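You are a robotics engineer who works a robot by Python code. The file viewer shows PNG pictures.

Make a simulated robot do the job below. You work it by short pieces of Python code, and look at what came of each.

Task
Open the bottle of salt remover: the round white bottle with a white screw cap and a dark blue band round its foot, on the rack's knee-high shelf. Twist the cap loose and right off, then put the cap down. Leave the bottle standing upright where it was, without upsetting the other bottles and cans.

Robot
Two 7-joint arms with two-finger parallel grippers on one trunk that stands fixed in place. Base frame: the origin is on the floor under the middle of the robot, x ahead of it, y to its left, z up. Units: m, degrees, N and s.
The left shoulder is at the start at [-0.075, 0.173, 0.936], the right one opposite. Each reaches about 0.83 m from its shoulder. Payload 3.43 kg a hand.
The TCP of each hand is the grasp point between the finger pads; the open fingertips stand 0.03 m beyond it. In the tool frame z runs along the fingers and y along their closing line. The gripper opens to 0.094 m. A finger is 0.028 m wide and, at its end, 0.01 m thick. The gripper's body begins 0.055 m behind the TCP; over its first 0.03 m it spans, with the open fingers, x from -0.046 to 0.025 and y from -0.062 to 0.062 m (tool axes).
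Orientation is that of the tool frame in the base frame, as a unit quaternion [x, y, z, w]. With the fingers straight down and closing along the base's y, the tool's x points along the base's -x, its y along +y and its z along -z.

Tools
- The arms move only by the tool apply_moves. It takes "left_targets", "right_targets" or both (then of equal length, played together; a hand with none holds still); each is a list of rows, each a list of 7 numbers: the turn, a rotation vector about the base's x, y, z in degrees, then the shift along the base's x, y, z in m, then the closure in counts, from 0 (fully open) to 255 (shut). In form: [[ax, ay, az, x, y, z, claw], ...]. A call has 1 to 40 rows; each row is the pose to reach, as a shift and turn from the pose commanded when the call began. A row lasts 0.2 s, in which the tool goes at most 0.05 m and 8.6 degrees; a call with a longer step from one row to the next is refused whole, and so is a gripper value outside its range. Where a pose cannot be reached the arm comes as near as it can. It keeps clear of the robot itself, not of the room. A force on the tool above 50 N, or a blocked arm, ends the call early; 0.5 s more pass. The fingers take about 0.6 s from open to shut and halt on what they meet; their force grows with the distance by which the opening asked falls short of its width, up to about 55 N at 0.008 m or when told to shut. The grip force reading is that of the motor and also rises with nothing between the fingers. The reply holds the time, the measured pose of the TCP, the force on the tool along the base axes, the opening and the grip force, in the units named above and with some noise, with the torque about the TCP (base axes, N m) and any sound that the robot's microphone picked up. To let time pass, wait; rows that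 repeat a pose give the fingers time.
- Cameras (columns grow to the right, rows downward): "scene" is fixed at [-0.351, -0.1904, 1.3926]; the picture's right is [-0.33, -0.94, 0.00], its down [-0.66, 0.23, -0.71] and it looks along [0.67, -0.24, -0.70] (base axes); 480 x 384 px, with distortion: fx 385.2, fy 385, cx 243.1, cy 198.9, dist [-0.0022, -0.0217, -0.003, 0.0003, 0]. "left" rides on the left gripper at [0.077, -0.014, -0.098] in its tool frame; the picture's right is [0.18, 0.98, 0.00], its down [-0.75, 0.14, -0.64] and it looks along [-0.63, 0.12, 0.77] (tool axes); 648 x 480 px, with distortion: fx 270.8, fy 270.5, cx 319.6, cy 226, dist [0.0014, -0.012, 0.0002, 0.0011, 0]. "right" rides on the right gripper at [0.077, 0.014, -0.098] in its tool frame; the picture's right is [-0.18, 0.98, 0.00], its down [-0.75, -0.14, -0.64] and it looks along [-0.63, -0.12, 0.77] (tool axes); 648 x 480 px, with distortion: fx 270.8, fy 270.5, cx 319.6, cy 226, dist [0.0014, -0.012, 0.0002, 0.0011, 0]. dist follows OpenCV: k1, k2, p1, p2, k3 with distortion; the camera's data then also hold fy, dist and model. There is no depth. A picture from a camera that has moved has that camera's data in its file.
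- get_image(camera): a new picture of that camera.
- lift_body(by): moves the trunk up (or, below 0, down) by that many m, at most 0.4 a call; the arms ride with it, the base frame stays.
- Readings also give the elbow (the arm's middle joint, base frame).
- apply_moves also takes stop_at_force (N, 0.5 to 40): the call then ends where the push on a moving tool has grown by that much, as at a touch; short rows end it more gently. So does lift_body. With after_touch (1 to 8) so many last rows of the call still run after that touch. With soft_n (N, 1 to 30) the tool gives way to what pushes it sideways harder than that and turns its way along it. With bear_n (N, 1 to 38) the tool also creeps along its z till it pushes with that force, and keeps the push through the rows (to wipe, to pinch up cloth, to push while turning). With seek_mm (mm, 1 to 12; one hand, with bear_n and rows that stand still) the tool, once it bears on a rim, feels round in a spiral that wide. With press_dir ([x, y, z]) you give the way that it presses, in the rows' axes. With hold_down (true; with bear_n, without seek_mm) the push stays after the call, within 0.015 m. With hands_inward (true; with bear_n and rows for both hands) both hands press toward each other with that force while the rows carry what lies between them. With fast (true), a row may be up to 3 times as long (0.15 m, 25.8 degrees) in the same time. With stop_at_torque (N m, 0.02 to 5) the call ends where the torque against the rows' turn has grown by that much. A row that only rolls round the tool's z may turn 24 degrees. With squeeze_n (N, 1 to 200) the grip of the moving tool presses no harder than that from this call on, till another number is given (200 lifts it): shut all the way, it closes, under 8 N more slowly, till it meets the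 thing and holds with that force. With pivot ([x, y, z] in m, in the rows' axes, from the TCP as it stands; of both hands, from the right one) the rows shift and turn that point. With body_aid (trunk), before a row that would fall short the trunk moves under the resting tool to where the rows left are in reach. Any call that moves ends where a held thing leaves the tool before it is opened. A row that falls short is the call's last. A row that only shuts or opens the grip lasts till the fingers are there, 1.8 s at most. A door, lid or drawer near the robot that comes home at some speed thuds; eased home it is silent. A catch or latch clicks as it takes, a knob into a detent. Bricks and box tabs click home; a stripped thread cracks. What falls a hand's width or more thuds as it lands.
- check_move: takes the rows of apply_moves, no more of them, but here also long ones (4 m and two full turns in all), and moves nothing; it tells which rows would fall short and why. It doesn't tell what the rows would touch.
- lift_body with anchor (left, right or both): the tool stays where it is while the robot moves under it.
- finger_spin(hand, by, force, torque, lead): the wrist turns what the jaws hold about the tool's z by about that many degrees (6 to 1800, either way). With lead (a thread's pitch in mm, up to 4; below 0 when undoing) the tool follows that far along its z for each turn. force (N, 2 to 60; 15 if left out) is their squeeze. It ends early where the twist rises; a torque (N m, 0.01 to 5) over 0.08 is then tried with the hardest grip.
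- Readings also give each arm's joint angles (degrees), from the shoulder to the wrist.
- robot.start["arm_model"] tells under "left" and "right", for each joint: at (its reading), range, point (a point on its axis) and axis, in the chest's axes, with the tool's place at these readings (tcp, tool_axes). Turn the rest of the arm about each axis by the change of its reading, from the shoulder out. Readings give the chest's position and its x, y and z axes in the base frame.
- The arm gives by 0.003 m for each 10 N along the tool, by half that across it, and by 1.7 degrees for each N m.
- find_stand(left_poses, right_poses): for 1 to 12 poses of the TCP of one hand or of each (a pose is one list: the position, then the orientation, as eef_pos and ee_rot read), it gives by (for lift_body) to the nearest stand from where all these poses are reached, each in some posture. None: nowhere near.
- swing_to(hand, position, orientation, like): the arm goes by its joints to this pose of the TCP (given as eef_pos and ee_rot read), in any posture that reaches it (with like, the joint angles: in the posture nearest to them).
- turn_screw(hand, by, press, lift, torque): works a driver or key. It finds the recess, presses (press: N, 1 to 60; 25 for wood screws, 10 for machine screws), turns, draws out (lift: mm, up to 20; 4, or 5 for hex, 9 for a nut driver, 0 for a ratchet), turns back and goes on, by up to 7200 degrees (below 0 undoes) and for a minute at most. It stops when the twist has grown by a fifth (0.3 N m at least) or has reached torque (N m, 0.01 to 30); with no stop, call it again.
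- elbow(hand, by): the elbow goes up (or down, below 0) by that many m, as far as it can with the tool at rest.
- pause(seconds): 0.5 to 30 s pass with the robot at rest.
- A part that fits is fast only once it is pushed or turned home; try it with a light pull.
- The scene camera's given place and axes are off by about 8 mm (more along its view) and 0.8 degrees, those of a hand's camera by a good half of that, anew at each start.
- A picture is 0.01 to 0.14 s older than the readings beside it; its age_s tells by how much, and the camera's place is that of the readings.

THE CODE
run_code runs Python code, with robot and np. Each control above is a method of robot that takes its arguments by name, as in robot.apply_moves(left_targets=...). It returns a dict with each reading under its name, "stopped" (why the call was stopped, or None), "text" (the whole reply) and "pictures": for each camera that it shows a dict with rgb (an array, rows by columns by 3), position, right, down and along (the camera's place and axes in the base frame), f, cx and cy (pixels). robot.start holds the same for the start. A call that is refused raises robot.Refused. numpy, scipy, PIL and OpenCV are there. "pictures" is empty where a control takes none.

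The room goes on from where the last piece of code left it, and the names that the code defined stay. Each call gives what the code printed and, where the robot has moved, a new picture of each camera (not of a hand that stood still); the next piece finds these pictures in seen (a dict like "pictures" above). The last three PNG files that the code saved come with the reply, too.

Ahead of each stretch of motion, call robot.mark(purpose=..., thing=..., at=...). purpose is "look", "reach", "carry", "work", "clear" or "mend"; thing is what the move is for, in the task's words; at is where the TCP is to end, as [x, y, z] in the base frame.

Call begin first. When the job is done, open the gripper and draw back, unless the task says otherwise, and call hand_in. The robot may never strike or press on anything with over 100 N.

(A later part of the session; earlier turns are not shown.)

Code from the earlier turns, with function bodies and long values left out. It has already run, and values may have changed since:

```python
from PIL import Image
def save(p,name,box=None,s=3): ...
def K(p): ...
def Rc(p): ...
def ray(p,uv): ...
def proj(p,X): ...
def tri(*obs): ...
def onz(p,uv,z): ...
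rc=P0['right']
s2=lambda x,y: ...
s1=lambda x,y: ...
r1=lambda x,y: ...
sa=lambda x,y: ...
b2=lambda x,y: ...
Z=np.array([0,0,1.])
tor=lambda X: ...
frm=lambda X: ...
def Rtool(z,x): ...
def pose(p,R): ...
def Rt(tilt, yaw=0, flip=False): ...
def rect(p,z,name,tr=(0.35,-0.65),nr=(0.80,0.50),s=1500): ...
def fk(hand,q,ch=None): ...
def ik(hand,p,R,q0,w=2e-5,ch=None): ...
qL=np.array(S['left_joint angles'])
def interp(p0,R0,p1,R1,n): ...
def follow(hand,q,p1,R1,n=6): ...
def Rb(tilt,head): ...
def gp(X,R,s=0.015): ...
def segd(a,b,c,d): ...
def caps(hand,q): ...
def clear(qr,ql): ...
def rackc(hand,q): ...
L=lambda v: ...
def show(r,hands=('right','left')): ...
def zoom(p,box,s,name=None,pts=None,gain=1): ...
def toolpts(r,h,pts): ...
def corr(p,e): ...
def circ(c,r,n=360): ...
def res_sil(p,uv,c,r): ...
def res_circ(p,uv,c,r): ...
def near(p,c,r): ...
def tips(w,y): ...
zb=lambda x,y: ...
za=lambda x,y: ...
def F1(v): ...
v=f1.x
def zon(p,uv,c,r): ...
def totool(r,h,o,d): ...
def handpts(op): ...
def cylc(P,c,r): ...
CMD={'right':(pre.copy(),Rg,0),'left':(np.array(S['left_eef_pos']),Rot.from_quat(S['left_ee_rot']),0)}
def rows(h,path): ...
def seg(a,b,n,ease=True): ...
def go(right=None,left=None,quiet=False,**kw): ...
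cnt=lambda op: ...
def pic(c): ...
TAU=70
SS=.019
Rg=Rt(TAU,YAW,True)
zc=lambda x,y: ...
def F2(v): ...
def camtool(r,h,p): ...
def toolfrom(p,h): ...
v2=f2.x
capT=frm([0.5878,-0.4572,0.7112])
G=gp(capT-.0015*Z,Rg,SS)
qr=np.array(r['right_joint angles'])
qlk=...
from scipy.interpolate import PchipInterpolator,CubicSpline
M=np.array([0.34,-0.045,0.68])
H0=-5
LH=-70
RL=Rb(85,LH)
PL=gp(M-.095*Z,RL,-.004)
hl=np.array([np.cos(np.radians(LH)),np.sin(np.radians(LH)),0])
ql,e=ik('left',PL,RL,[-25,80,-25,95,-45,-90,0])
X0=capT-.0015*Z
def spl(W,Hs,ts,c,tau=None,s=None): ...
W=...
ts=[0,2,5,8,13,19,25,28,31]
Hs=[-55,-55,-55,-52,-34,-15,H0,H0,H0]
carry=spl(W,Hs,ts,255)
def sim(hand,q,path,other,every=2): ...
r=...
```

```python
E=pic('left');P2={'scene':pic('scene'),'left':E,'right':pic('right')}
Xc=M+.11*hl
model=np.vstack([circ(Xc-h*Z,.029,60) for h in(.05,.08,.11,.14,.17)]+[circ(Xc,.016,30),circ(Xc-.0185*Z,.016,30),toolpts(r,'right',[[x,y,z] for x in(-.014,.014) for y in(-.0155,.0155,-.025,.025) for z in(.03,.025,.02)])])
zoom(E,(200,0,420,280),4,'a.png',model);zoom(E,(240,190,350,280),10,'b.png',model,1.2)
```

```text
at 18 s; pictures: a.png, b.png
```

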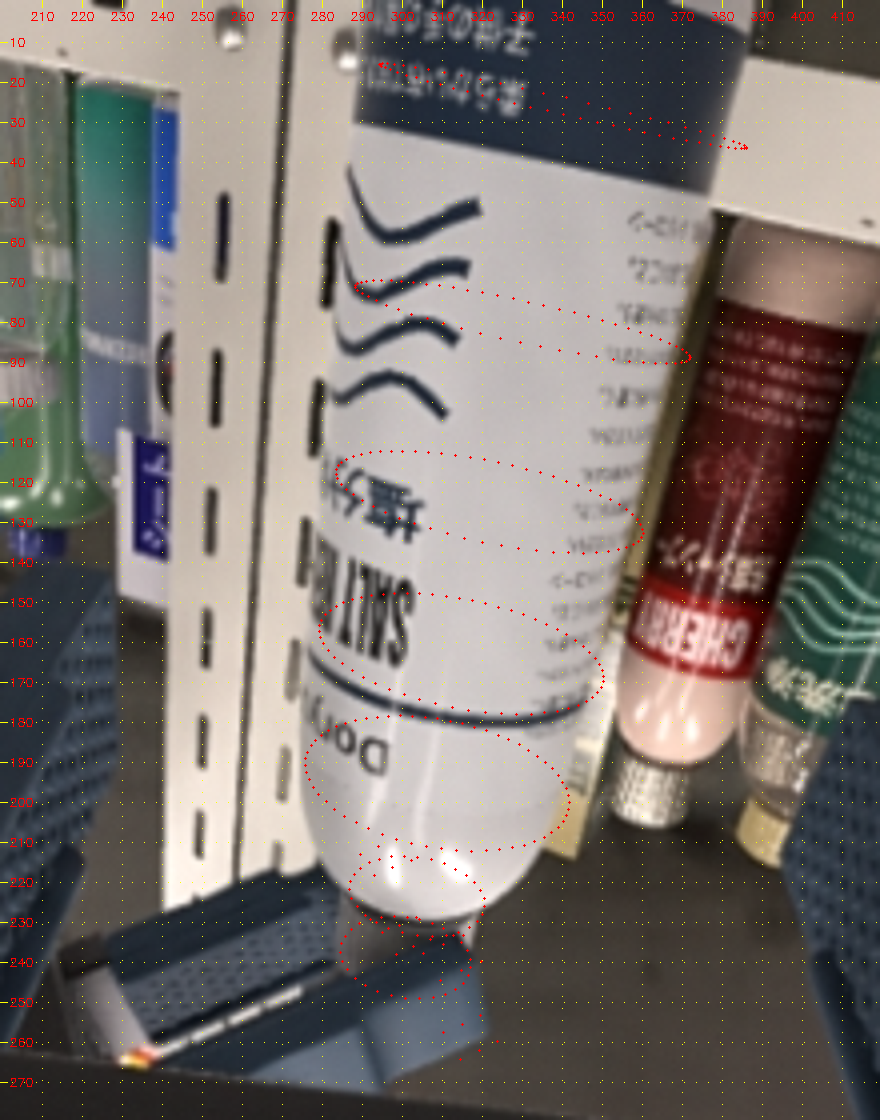

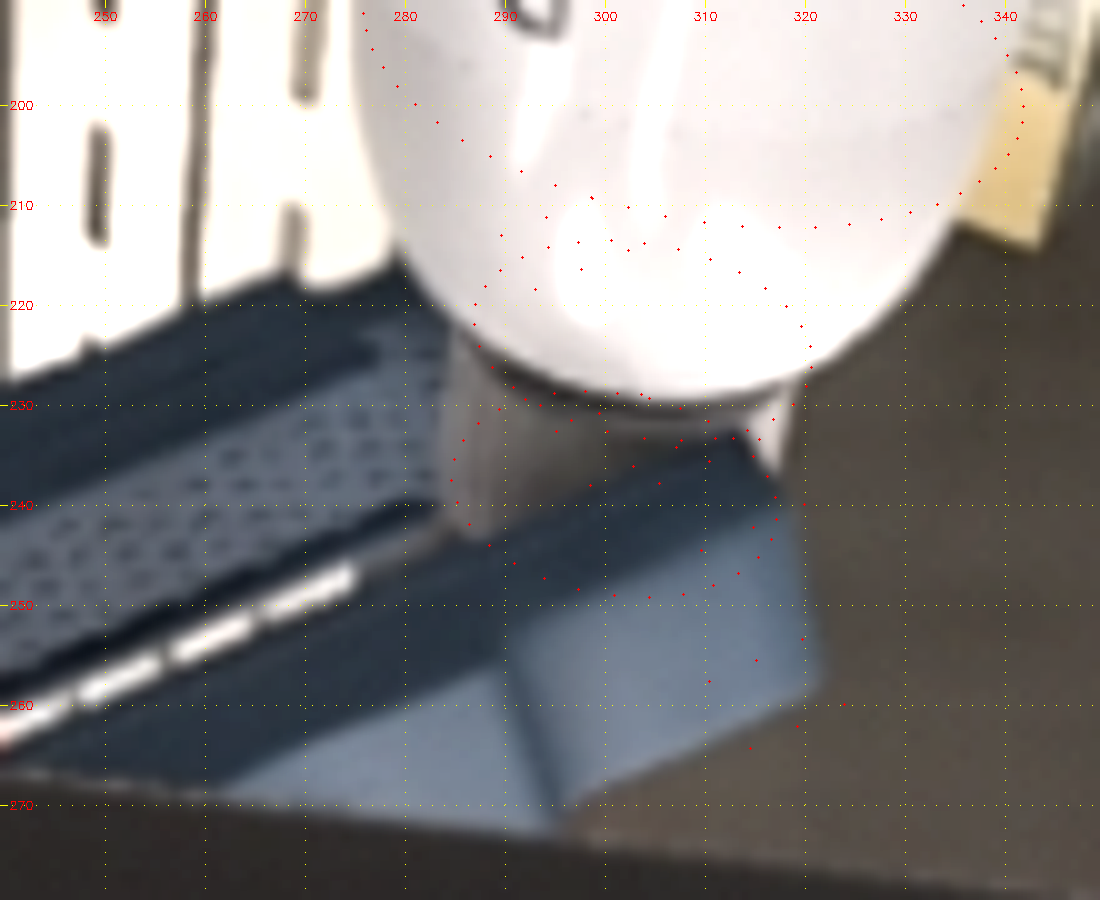

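```python
M1=M+RL.apply([0,.001,0])+.0005*Z
def capose(h,dz=0,c=255,X=None,s=None):
    R=Rb(TAU,h);return (gp((M1 if X is None else X)+dz*Z,R,SS if s is None else s),R,c)
robot.mark(purpose='carry',thing='bottle of salt remover',at=L(capose(H0)[0]))
r=go(right=seg(CMD['right'],capose(H0),6))
E2=pic('left')
if not r['stopped']:
    robot.mark(purpose='reach',thing='body of the salt remover bottle',at=L(PL))
    r=go(left=[(PL,RL,255)]*3,squeeze_n=55)
model=np.vstack([circ(M-h*Z,.029,60) for h in(.05,.08,.11,.14,.17)])
zoom(E2,(160,0,500,300),3,'a.png',model)
```

```text
t 19.5 stopped: None
right [ 0.323  -0.0441  0.6874] rack [0.2596 0.1972 0.6874] F [-0.5, 0.1, -3.3] T [0.02, 0.04, 0.0] open 0.0306 grip 32.9 q [11.6, 71.2, 29.7, 133.5, 10.2, -108.2, -43.3]
left [ 0.3408 -0.0483  0.5845] rack [0.2751 0.2068 0.5845] F [-1.2, -0.4, 0.5] T [-0.02, -0.03, -0.03] open 0.0942 grip 0.1 q [-15.3, 85.6, -30.1, 91.7, -57.5, -93.2, 2.4]
t 20.7 stopped: None
right [ 0.3224 -0.0434  0.6868] rack [0.2587 0.1973 0.6868] F [-1.5, -0.6, -2.7] T [-0.06, 0.16, -0.05] open 0.0306 grip 32.3 q [11.5, 71.1, 29.9, 133.7, 10.6, -108.3, -43.5]
left [ 0.3408 -0.0483  0.5846] rack [0.2751 0.2068 0.5846] F [1.3, 0.0, 0.5] T [-0.01, 0.01, 0.0] open 0.0607 grip 54.8 q [-15.3, 85.5, -30.0, 91.9, -57.4, -93.2, 2.5]
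at 21 s; pictures: scene, right, left, a.png
```

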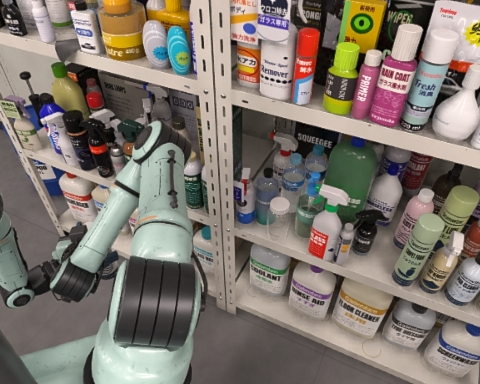

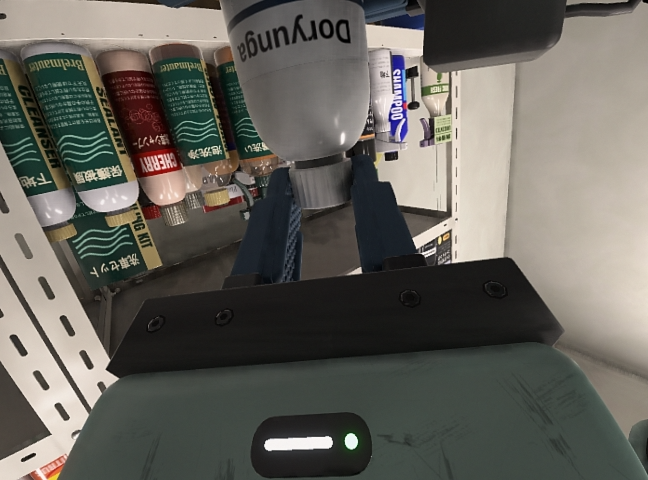

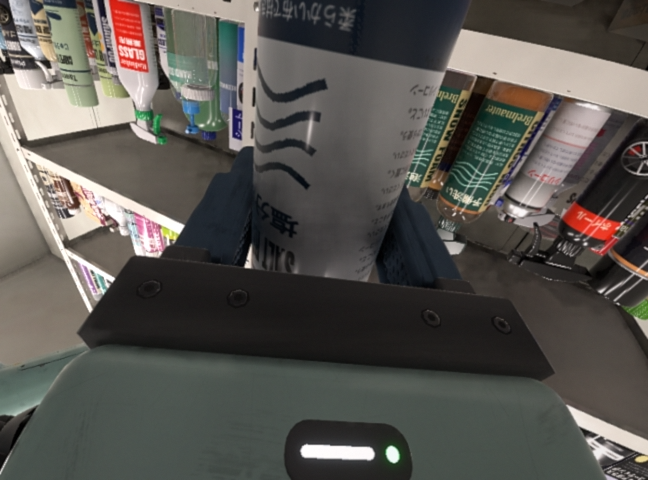

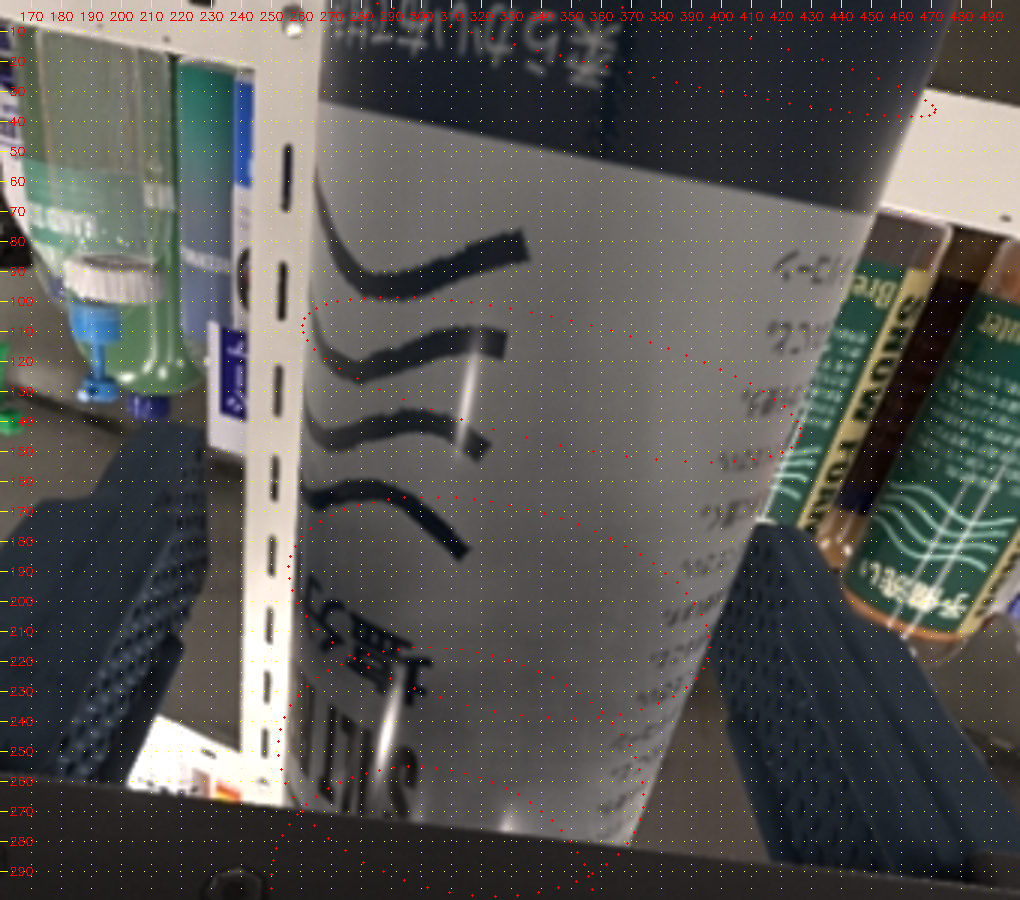

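```python
qr=np.array(r['right_joint angles']);ql=np.array(r['left_joint angles'])
LREF=pic('left');RREF=pic('right')
H1=110
def arc(h0,h1,n,z0,z1,c,X=None,s=None):
    u=np.linspace(0,1,n+1)[1:];u=.8*u+.2*(3*u**2-2*u**3)
    return [capose(h0+(h1-h0)*k,z0+(z1-z0)*k,c,X,s) for k in u]
st=[capose(H0)]+arc(H0,H1,15,0,.0005,255)
q=qr;mn=1
for p,R,c in st:
    q,e=ik('right',p,R,q);mn=min(mn,rackc('right',q))
print(q.round(0),mn)
if mn>.03:
    robot.mark(purpose='work',thing='cap of the salt remover bottle',at=L(st[-1][0]))
    r=go(right=st,squeeze_n=200,stop_at_torque=2.5);print(r['text'])
    Image.fromarray(np.hstack([zoom(RREF,(240,110,400,240),4,None,None,1.5),zoom(pic('right'),(240,110,400,240),4,None,None,1.5)])).save('a.png')
    Image.fromarray(np.hstack([zoom(LREF,(200,0,500,300),2),zoom(pic('left'),(200,0,500,300),2)])).save('b.png')
```

```text
[   6.   59.   -8.   79. -133.  -79.   30.] 0.03861144347740085
t 24.5 stopped: None
right [ 0.3461 -0.0611  0.6888] rack [0.2879 0.2015 0.6888] F [-0.3, -0.7, 1.6] T [-0.21, 0.18, -0.01] open 0.0304 grip 53.4 q [8.9, 58.5, -2.5, 79.2, -137.5, -76.5, 32.7]
left [ 0.342  -0.0489  0.584 ] rack [0.2764 0.2073 0.584 ] F [0.5, 0.4, -0.7] T [0.15, -0.15, 0.06] open 0.0606 grip 54.6 q [-15.4, 85.5, -30.0, 91.9, -57.3, -93.0, 2.0]
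time_s: 24.5
left_eef_pos: [0.342, -0.0489, 0.584]
left_ee_rot: [0.425, 0.603, -0.386, 0.553]
left_contact_force: [0.5, 0.4, -0.7]
left_torque: [0.15, -0.15, 0.06]
left_opening: 0.0606
left_grasp_force: 54.6
left_joint angles: [-15.4, 85.5, -30.0, 91.9, -57.3, -93.0, 2.0]
left_elbow: [0.2421, 0.107, 0.8974]
right_eef_pos: [0.3461, -0.0611, 0.6888]
right_ee_rot: [0.673, -0.472, -0.468, -0.325]
right_contact_force: [-0.3, -0.7, 1.6]
right_torque: [-0.21, 0.18, -0.01]
right_opening: 0.0304
right_grasp_force: 53.4
right_joint angles: [8.9, 58.5, -2.5, 79.2, -137.5, -76.5, 32.7]
right_elbow: [0.2315, -0.2681, 0.996]
right joints allow a turn about the tool's z of: [150.0, -220.0]
trunk travel left (down, up): [-0.214, 0.121]
chest position: [-0.1058, -0.0004, 0.9414]
chest axes: [[0.984, 0.0, -0.1784], [0.0, 1.0, 0.0001], [0.1784, -0.0001, 0.984]]
at 25 s; pictures: scene, right, left, a.png, b.png
```

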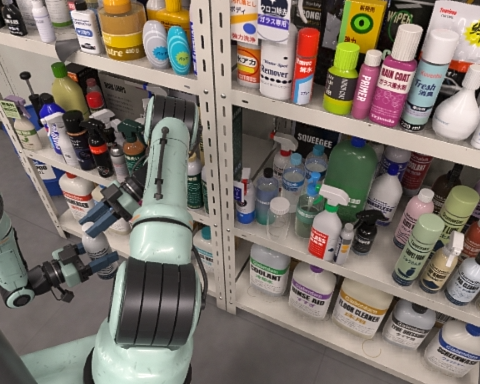

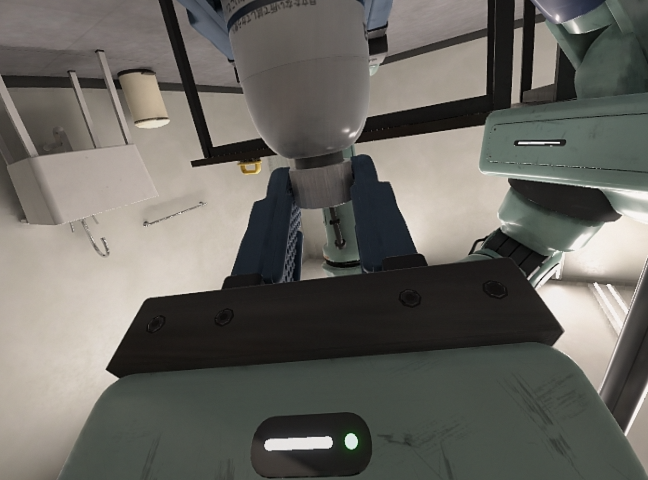

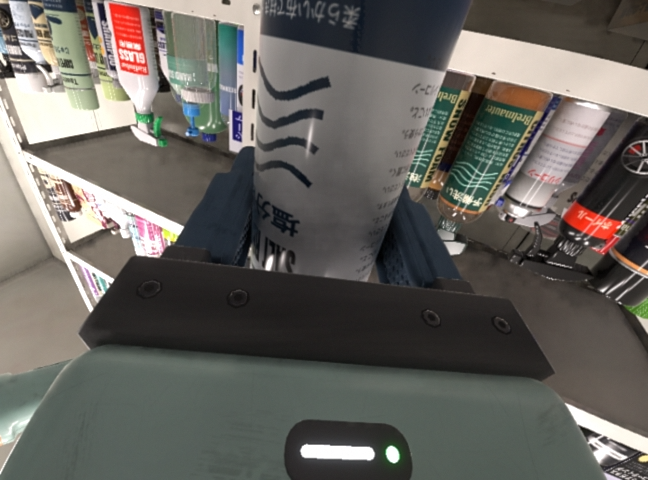

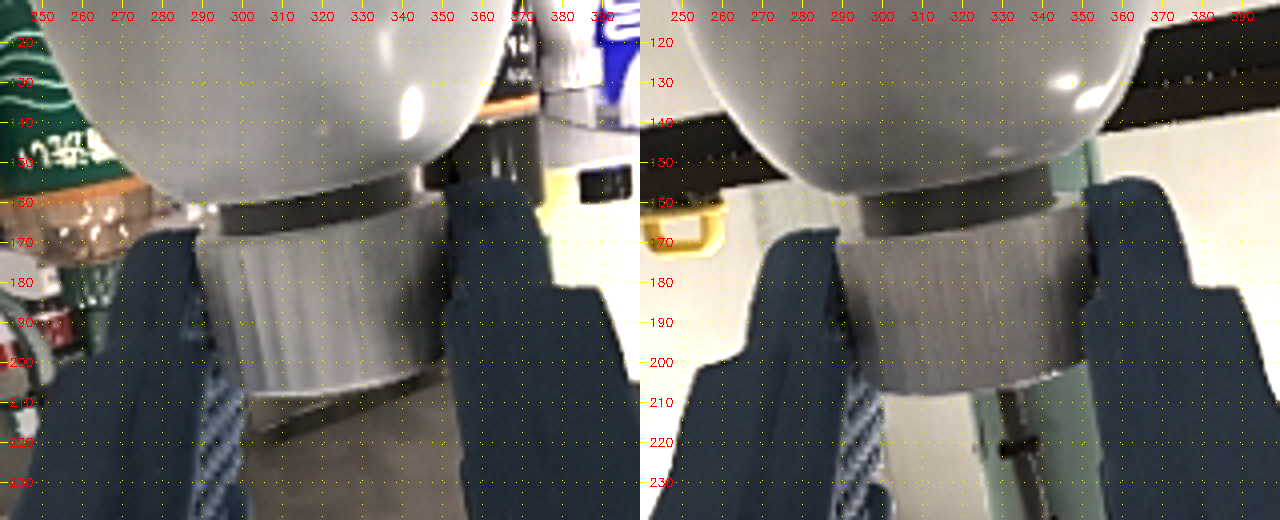

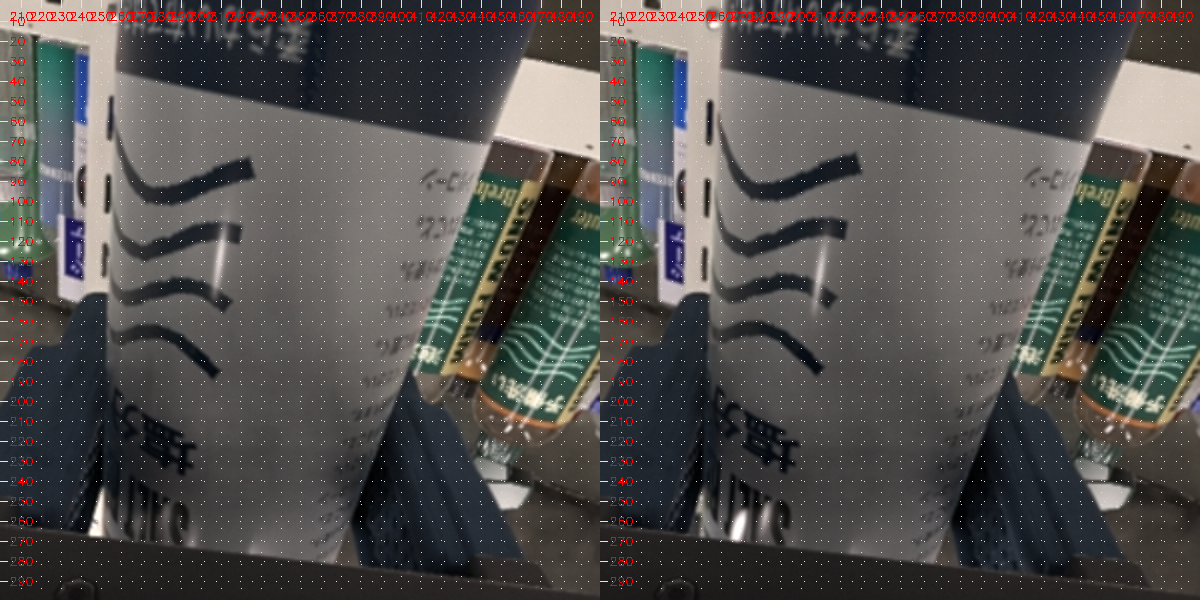

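```python
def stroke(zprev,z0,z1):
    op=cnt(.048)
    robot.mark(purpose='work',thing='cap of the salt remover bottle',at=L(capose(H1,z1)[0]))
    r=go(right=[capose(H1,zprev,op)]+arc(H1,H0,15,zprev,z0,op))
    if r['stopped']: return r,None,None
    a=pic('right')
    r=go(right=[capose(H0,z0,255)]+arc(H0,H1,15,z0,z1,255),squeeze_n=35,stop_at_torque=1.5)
    print([l for l in r['text'].split('\n') if 'sound' in l or 'hear' in l])
    return r,a,pic('right')
prev=pic('right')
r,a,b=stroke(.0005,.002,.0045)
Image.fromarray(np.hstack([zoom(p,(260,120,380,230),4,None,None,1.5) for p in(prev,a,b)])).save('a.png')
```

```text
t 29.4 stopped: None
right [ 0.3242 -0.0432  0.6894] rack [0.2598 0.1987 0.6894] F [0.3, 1.0, -0.2] T [0.0, 0.03, 0.01] open 0.0482 grip 0.1 q [13.7, 72.4, 31.8, 133.7, 8.4, -108.9, -46.0]
left [ 0.342  -0.0492  0.5844] rack [0.2766 0.207  0.5844] F [-0.4, 0.8, -0.4] T [-0.01, 0.04, -0.01] open 0.0606 grip 54.6 q [-15.3, 85.6, -30.0, 91.8, -57.4, -93.2, 2.4]
t 34.1 stopped: None
right [ 0.3457 -0.0607  0.6899] rack [0.2874 0.2015 0.6899] F [-0.8, 1.9, -1.3] T [-0.17, 0.2, -0.05] open 0.0304 grip 31.2 q [10.5, 58.3, 0.2, 79.4, -139.3, -75.8, 34.2]
left [ 0.3424 -0.0483  0.5846] rack [0.2763 0.208  0.5846] F [1.0, -1.3, 0.7] T [0.21, -0.08, 0.03] open 0.0605 grip 54.1 q [-15.6, 85.3, -30.1, 92.1, -57.2, -92.8, 2.2]
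[]
at 34 s; pictures: scene, a.png
```

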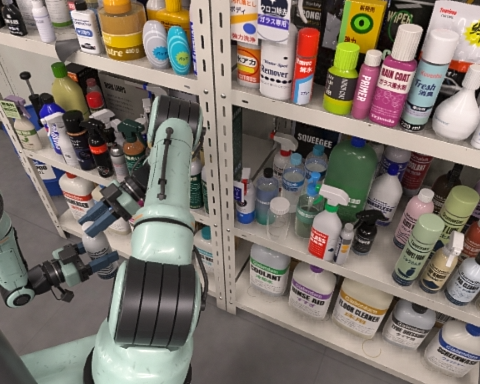

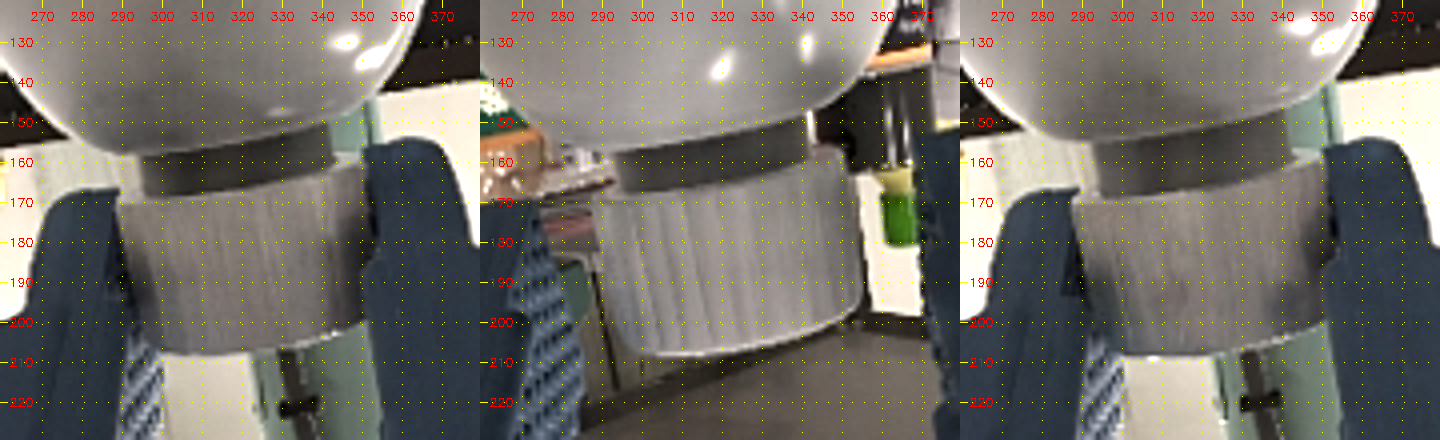

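```python
prev=b
r,a,b=stroke(.0045,.0056,.0094)
Image.fromarray(np.hstack([zoom(p,(260,120,380,230),4,None,None,1.5) for p in(prev,a,b)])).save('a.png')
```

```text
t 38.0 stopped: None
right [ 0.3232 -0.0433  0.6912] rack [0.2592 0.1979 0.6912] F [0.3, 0.1, 0.4] T [0.02, 0.05, 0.02] open 0.0484 grip 0.0 q [15.9, 73.0, 34.0, 134.4, 7.2, -109.0, -48.8]
left [ 0.342  -0.048   0.5843] rack [0.2758 0.2079 0.5843] F [0.4, -0.1, 0.8] T [-0.03, -0.02, 0.01] open 0.0605 grip 53.7 q [-15.4, 85.4, -30.0, 91.9, -57.4, -93.1, 2.4]
t 42.4 stopped: None
right [ 0.3465 -0.0611  0.6958] rack [0.2882 0.2018 0.6958] F [-1.3, 2.5, -0.2] T [0.04, 0.02, 0.01] open 0.0306 grip 32.1 q [12.5, 57.9, 3.5, 79.6, -141.6, -75.0, 35.5]
left [ 0.3414 -0.049   0.5832] rack [0.2761 0.2068 0.5832] F [2.1, -2.9, -0.1] T [0.18, 0.1, -0.01] open 0.0605 grip 54.2 q [-15.5, 85.5, -30.0, 91.9, -57.3, -92.7, 2.5]
[]
at 42 s; pictures: scene, right, left, a.png
```

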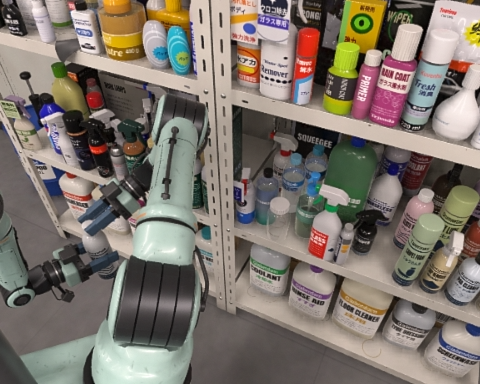

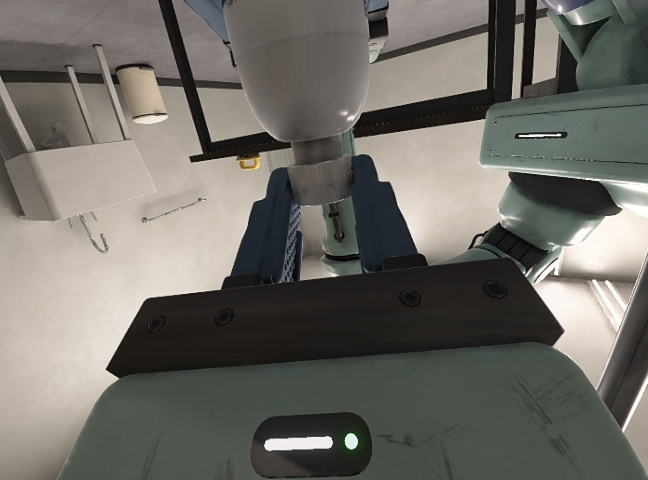

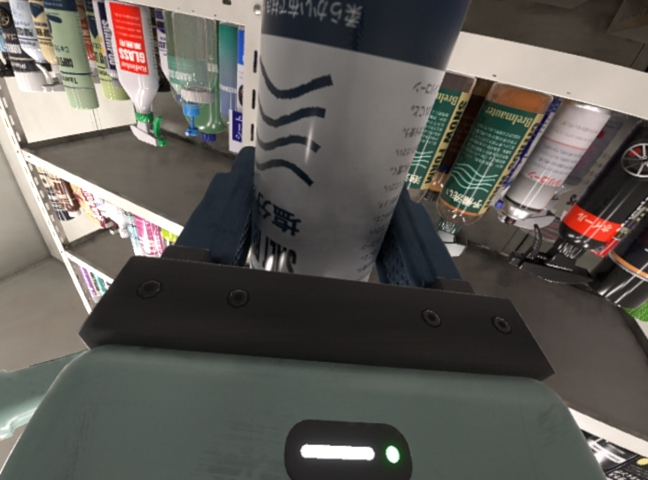

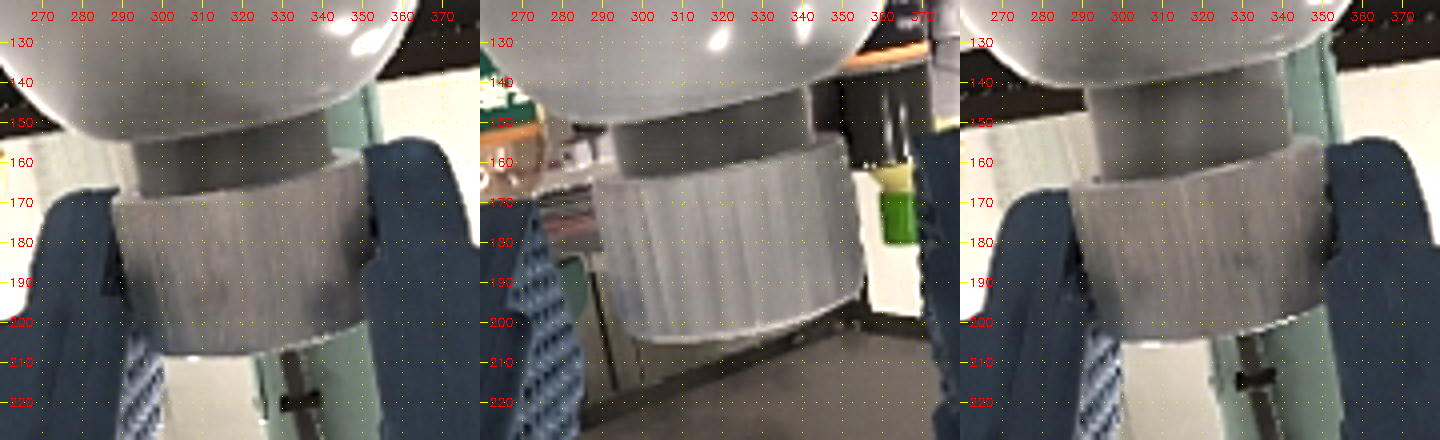

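```python
A=corr(rc,v2[:6]);scn=pic('scene')
Image.fromarray(np.vstack([rect(p,0.524,None,(0.0,-0.56),(0.70,0.52),2600) for p in (A,scn)])).save('a.png')
zoom(scn,(225,170,425,300),7,'b.png')
zoom(E,(0,0,260,160),5,'c.png')
```

```text
at 42 s; pictures: a.png, b.png, c.png
```

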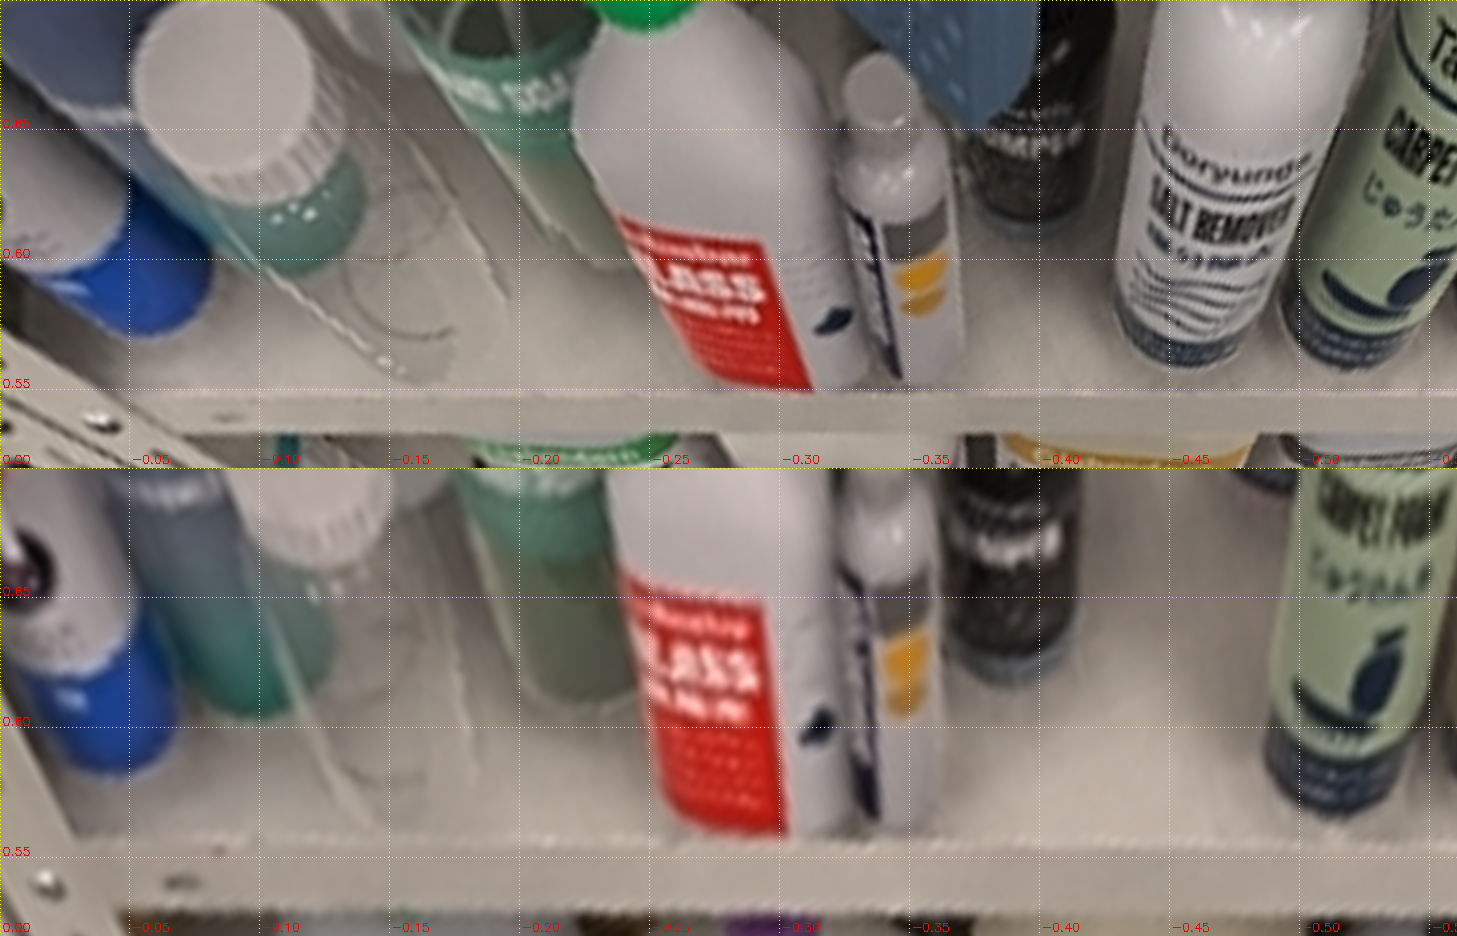

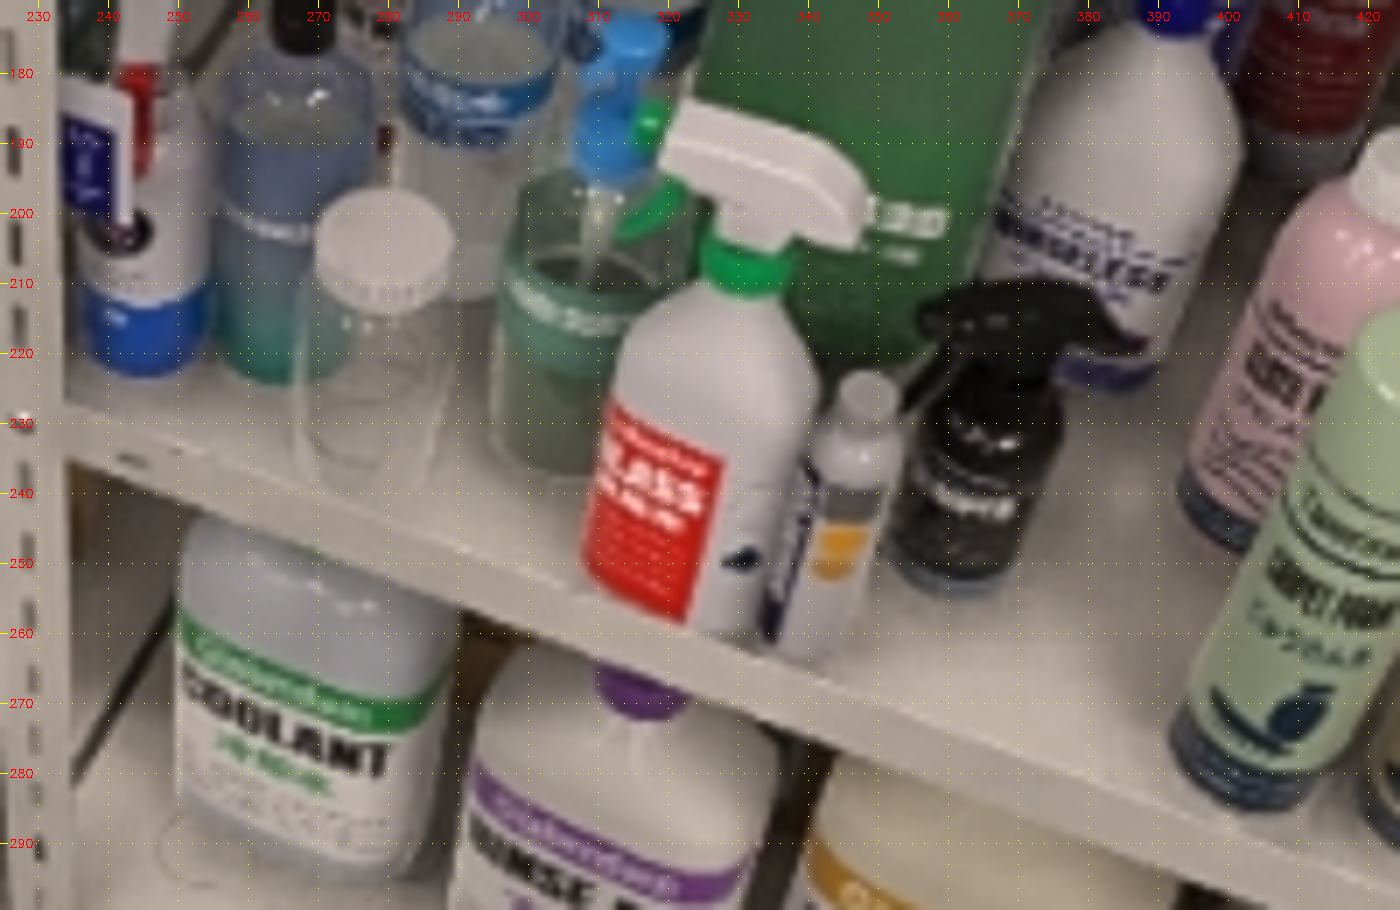

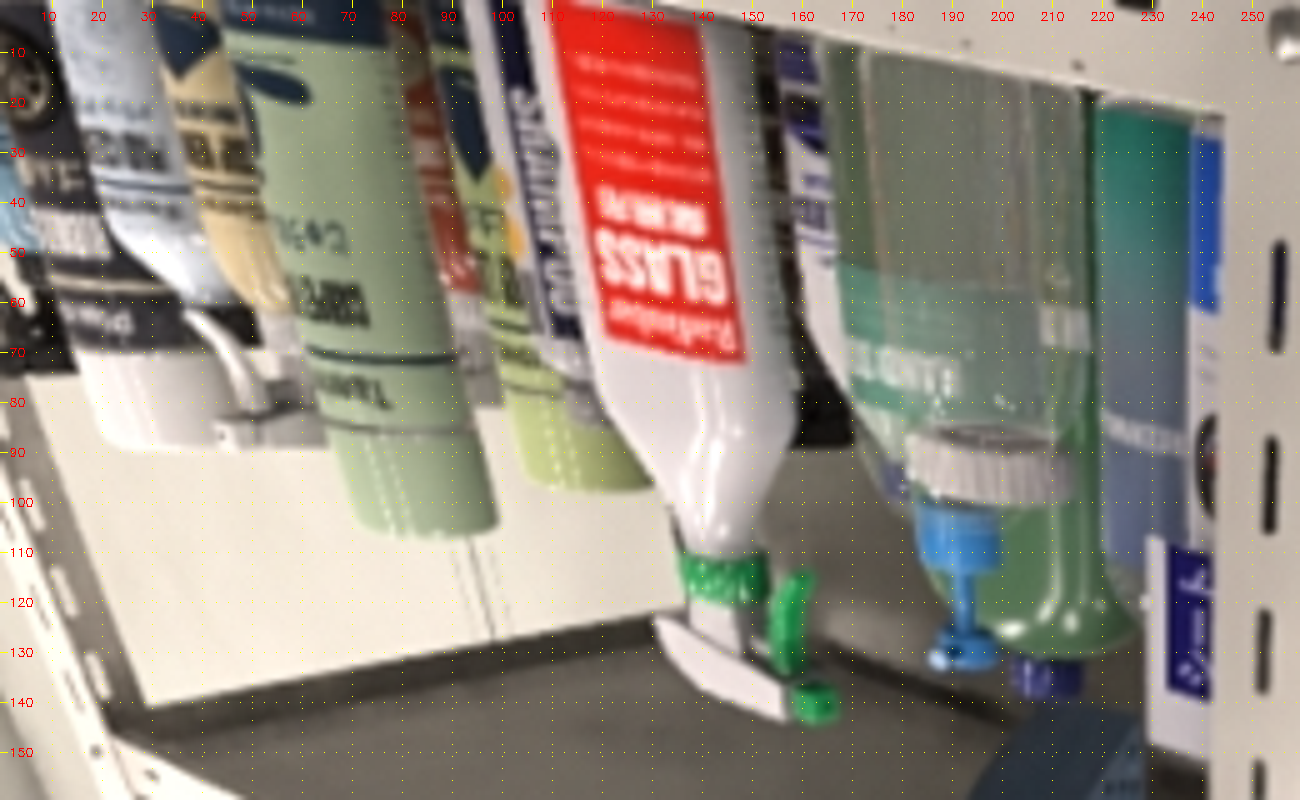

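```python
qr=np.array(r['right_joint angles'])
M2=M1+np.array([-.0005,.001,0])
spot=frm([.572,-.2305,.524+.0185])
robot.mark(purpose='carry',thing='cap of the salt remover bottle',at=L(gp(spot,Rb(TAU,-45),SS)))
r=go(right=seg(CMD['right'],capose(H1,.026,255,M2),3,False),stop_at_force=7)
NK=pic('right');zoom(NK,(240,80,400,230),5,'a.png',None,1.5)
hov=frm([.495,-.2305,.585])
W=[M2+.026*Z,frm([.30,.17,.718]),frm([.385,.07,.70]),frm([.465,-.07,.64]),hov]
path=spl(W,[110,85,40,-5,-45],[0,4,10,16,24],255)
q=sim('right',qr,path,ql)
print(robot.check_move(right_targets=rows('right',path))['text'])
```

```text
t 43.6 stopped: None
right [ 0.3473 -0.0593  0.711 ] rack [0.2875 0.2036 0.711 ] F [0.8, 0.5, 0.0] T [-0.02, 0.0, -0.02] open 0.0306 grip 32.2 q [11.8, 55.3, 3.4, 81.6, -141.1, -75.0, 36.2]
left [ 0.3407 -0.0485  0.5837] rack [0.2752 0.2066 0.5837] F [0.6, -0.2, 1.4] T [-0.04, 0.01, 0.01] open 0.0605 grip 54.1 q [-15.2, 85.7, -29.9, 91.7, -57.4, -93.2, 2.3]
0 [0.292  0.1927 0.7177] step 0.012 [  15.   51.    4.   88. -137.  -70.   34.] 0.0 rack 0.045 arms 0.158
2 [0.3041 0.1695 0.7237] step 0.014 [  21.   45.    5.  100. -128.  -63.   28.] 0.0 rack 0.058 arms 0.179
4 [0.3205 0.1418 0.7238] step 0.017 [  28.   41.    6.  110. -116.  -57.   19.] 0.0 rack 0.077 arms 0.202
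6 [0.3447 0.1084 0.719 ] step 0.022 [  35.   38.    7.  118. -102.  -55.    7.] 0.0 rack 0.095 arms 0.210
8 [0.3713 0.0714 0.711 ] step 0.023 [ 42.  37.   7. 125. -87. -57.  -4.] 0.0 rack 0.102 arms 0.210
10 [0.3957 0.0317 0.7   ] step 0.025 [ 47.  38.   6. 130. -74. -62. -13.] 0.0 rack 0.110 arms 0.210
12 [ 0.4223 -0.014   0.6792] step 0.029 [ 52.  42.   5. 131. -61. -69. -19.] 0.0 rack 0.114 arms 0.210
14 [ 0.4445 -0.0602  0.656 ] step 0.027 [ 56.  47.   5. 131. -51. -76. -22.] 0.0 rack 0.110 arms 0.210
16 [ 0.4561 -0.1015  0.6384] step 0.022 [ 60.  51.   6. 131. -42. -83. -23.] 0.0 rack 0.109 arms 0.210
18 [ 0.4651 -0.1403  0.623 ] step 0.021 [ 63.  55.   7. 130. -35. -87. -22.] 0.0 rack 0.111 arms 0.210
20 [ 0.4723 -0.1775  0.6091] step 0.020 [ 66.  58.   9. 128. -28. -90. -21.] 0.0 rack 0.114 arms 0.210
22 [ 0.4766 -0.2132  0.5969] step 0.019 [ 69.  60.  11. 126. -22. -92. -19.] 0.0 rack 0.119 arms 0.210
23 [ 0.4771 -0.2305  0.5915] step 0.018 [ 70.  61.  11. 124. -20. -92. -18.] 0.0 rack 0.121 arms 0.210
every row is in reach
at 44 s; pictures: scene, right, a.png
```

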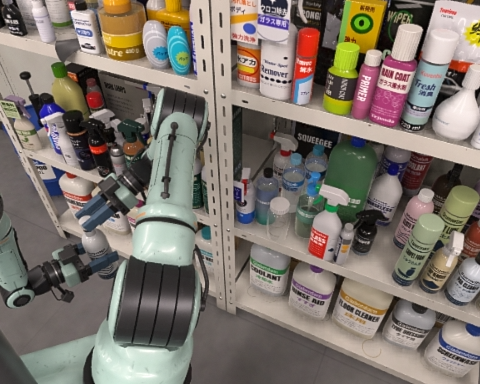

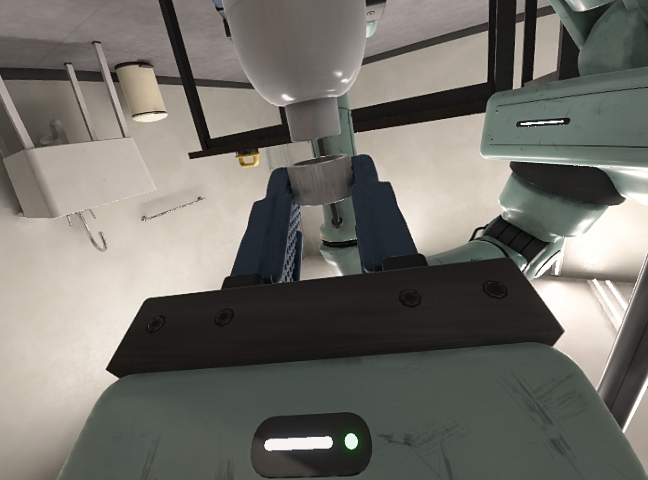

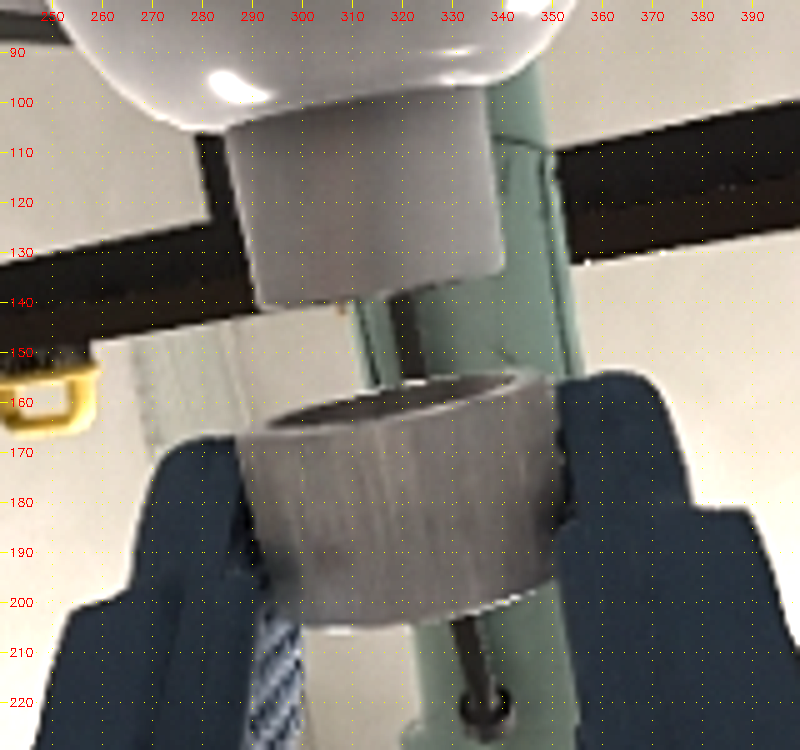

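```python
r=go(right=path)
eR=v2[:6]*.7+v[:6]*.3
Fp=pic('right')
zoom(Fp,(140,0,500,230),4,'a.png',circ(spot-.0185*Z,.016,30),1.2)
Image.fromarray(np.vstack([rect(p,0.524,None,(-0.05,-0.42),(0.64,0.52),3600) for p in (A,Fp)])).save('b.png')
```

```text
t 49.2 stopped: None
right [ 0.1759 -0.502   0.5911] rack [ 0.4793 -0.2306  0.5911] F [1.0, 0.5, -0.8] T [0.01, 0.02, 0.02] open 0.0306 grip 31.6 q [73.3, 61.7, 14.9, 124.2, -21.6, -91.2, -21.1]
left [ 0.3408 -0.0485  0.5836] rack [0.2753 0.2067 0.5836] F [-0.7, 0.8, 0.6] T [-0.01, 0.02, 0.0] open 0.0605 grip 54.1 q [-15.4, 85.4, -30.0, 91.9, -57.4, -93.1, 2.4]
at 49 s; pictures: scene, right, a.png, b.png
```

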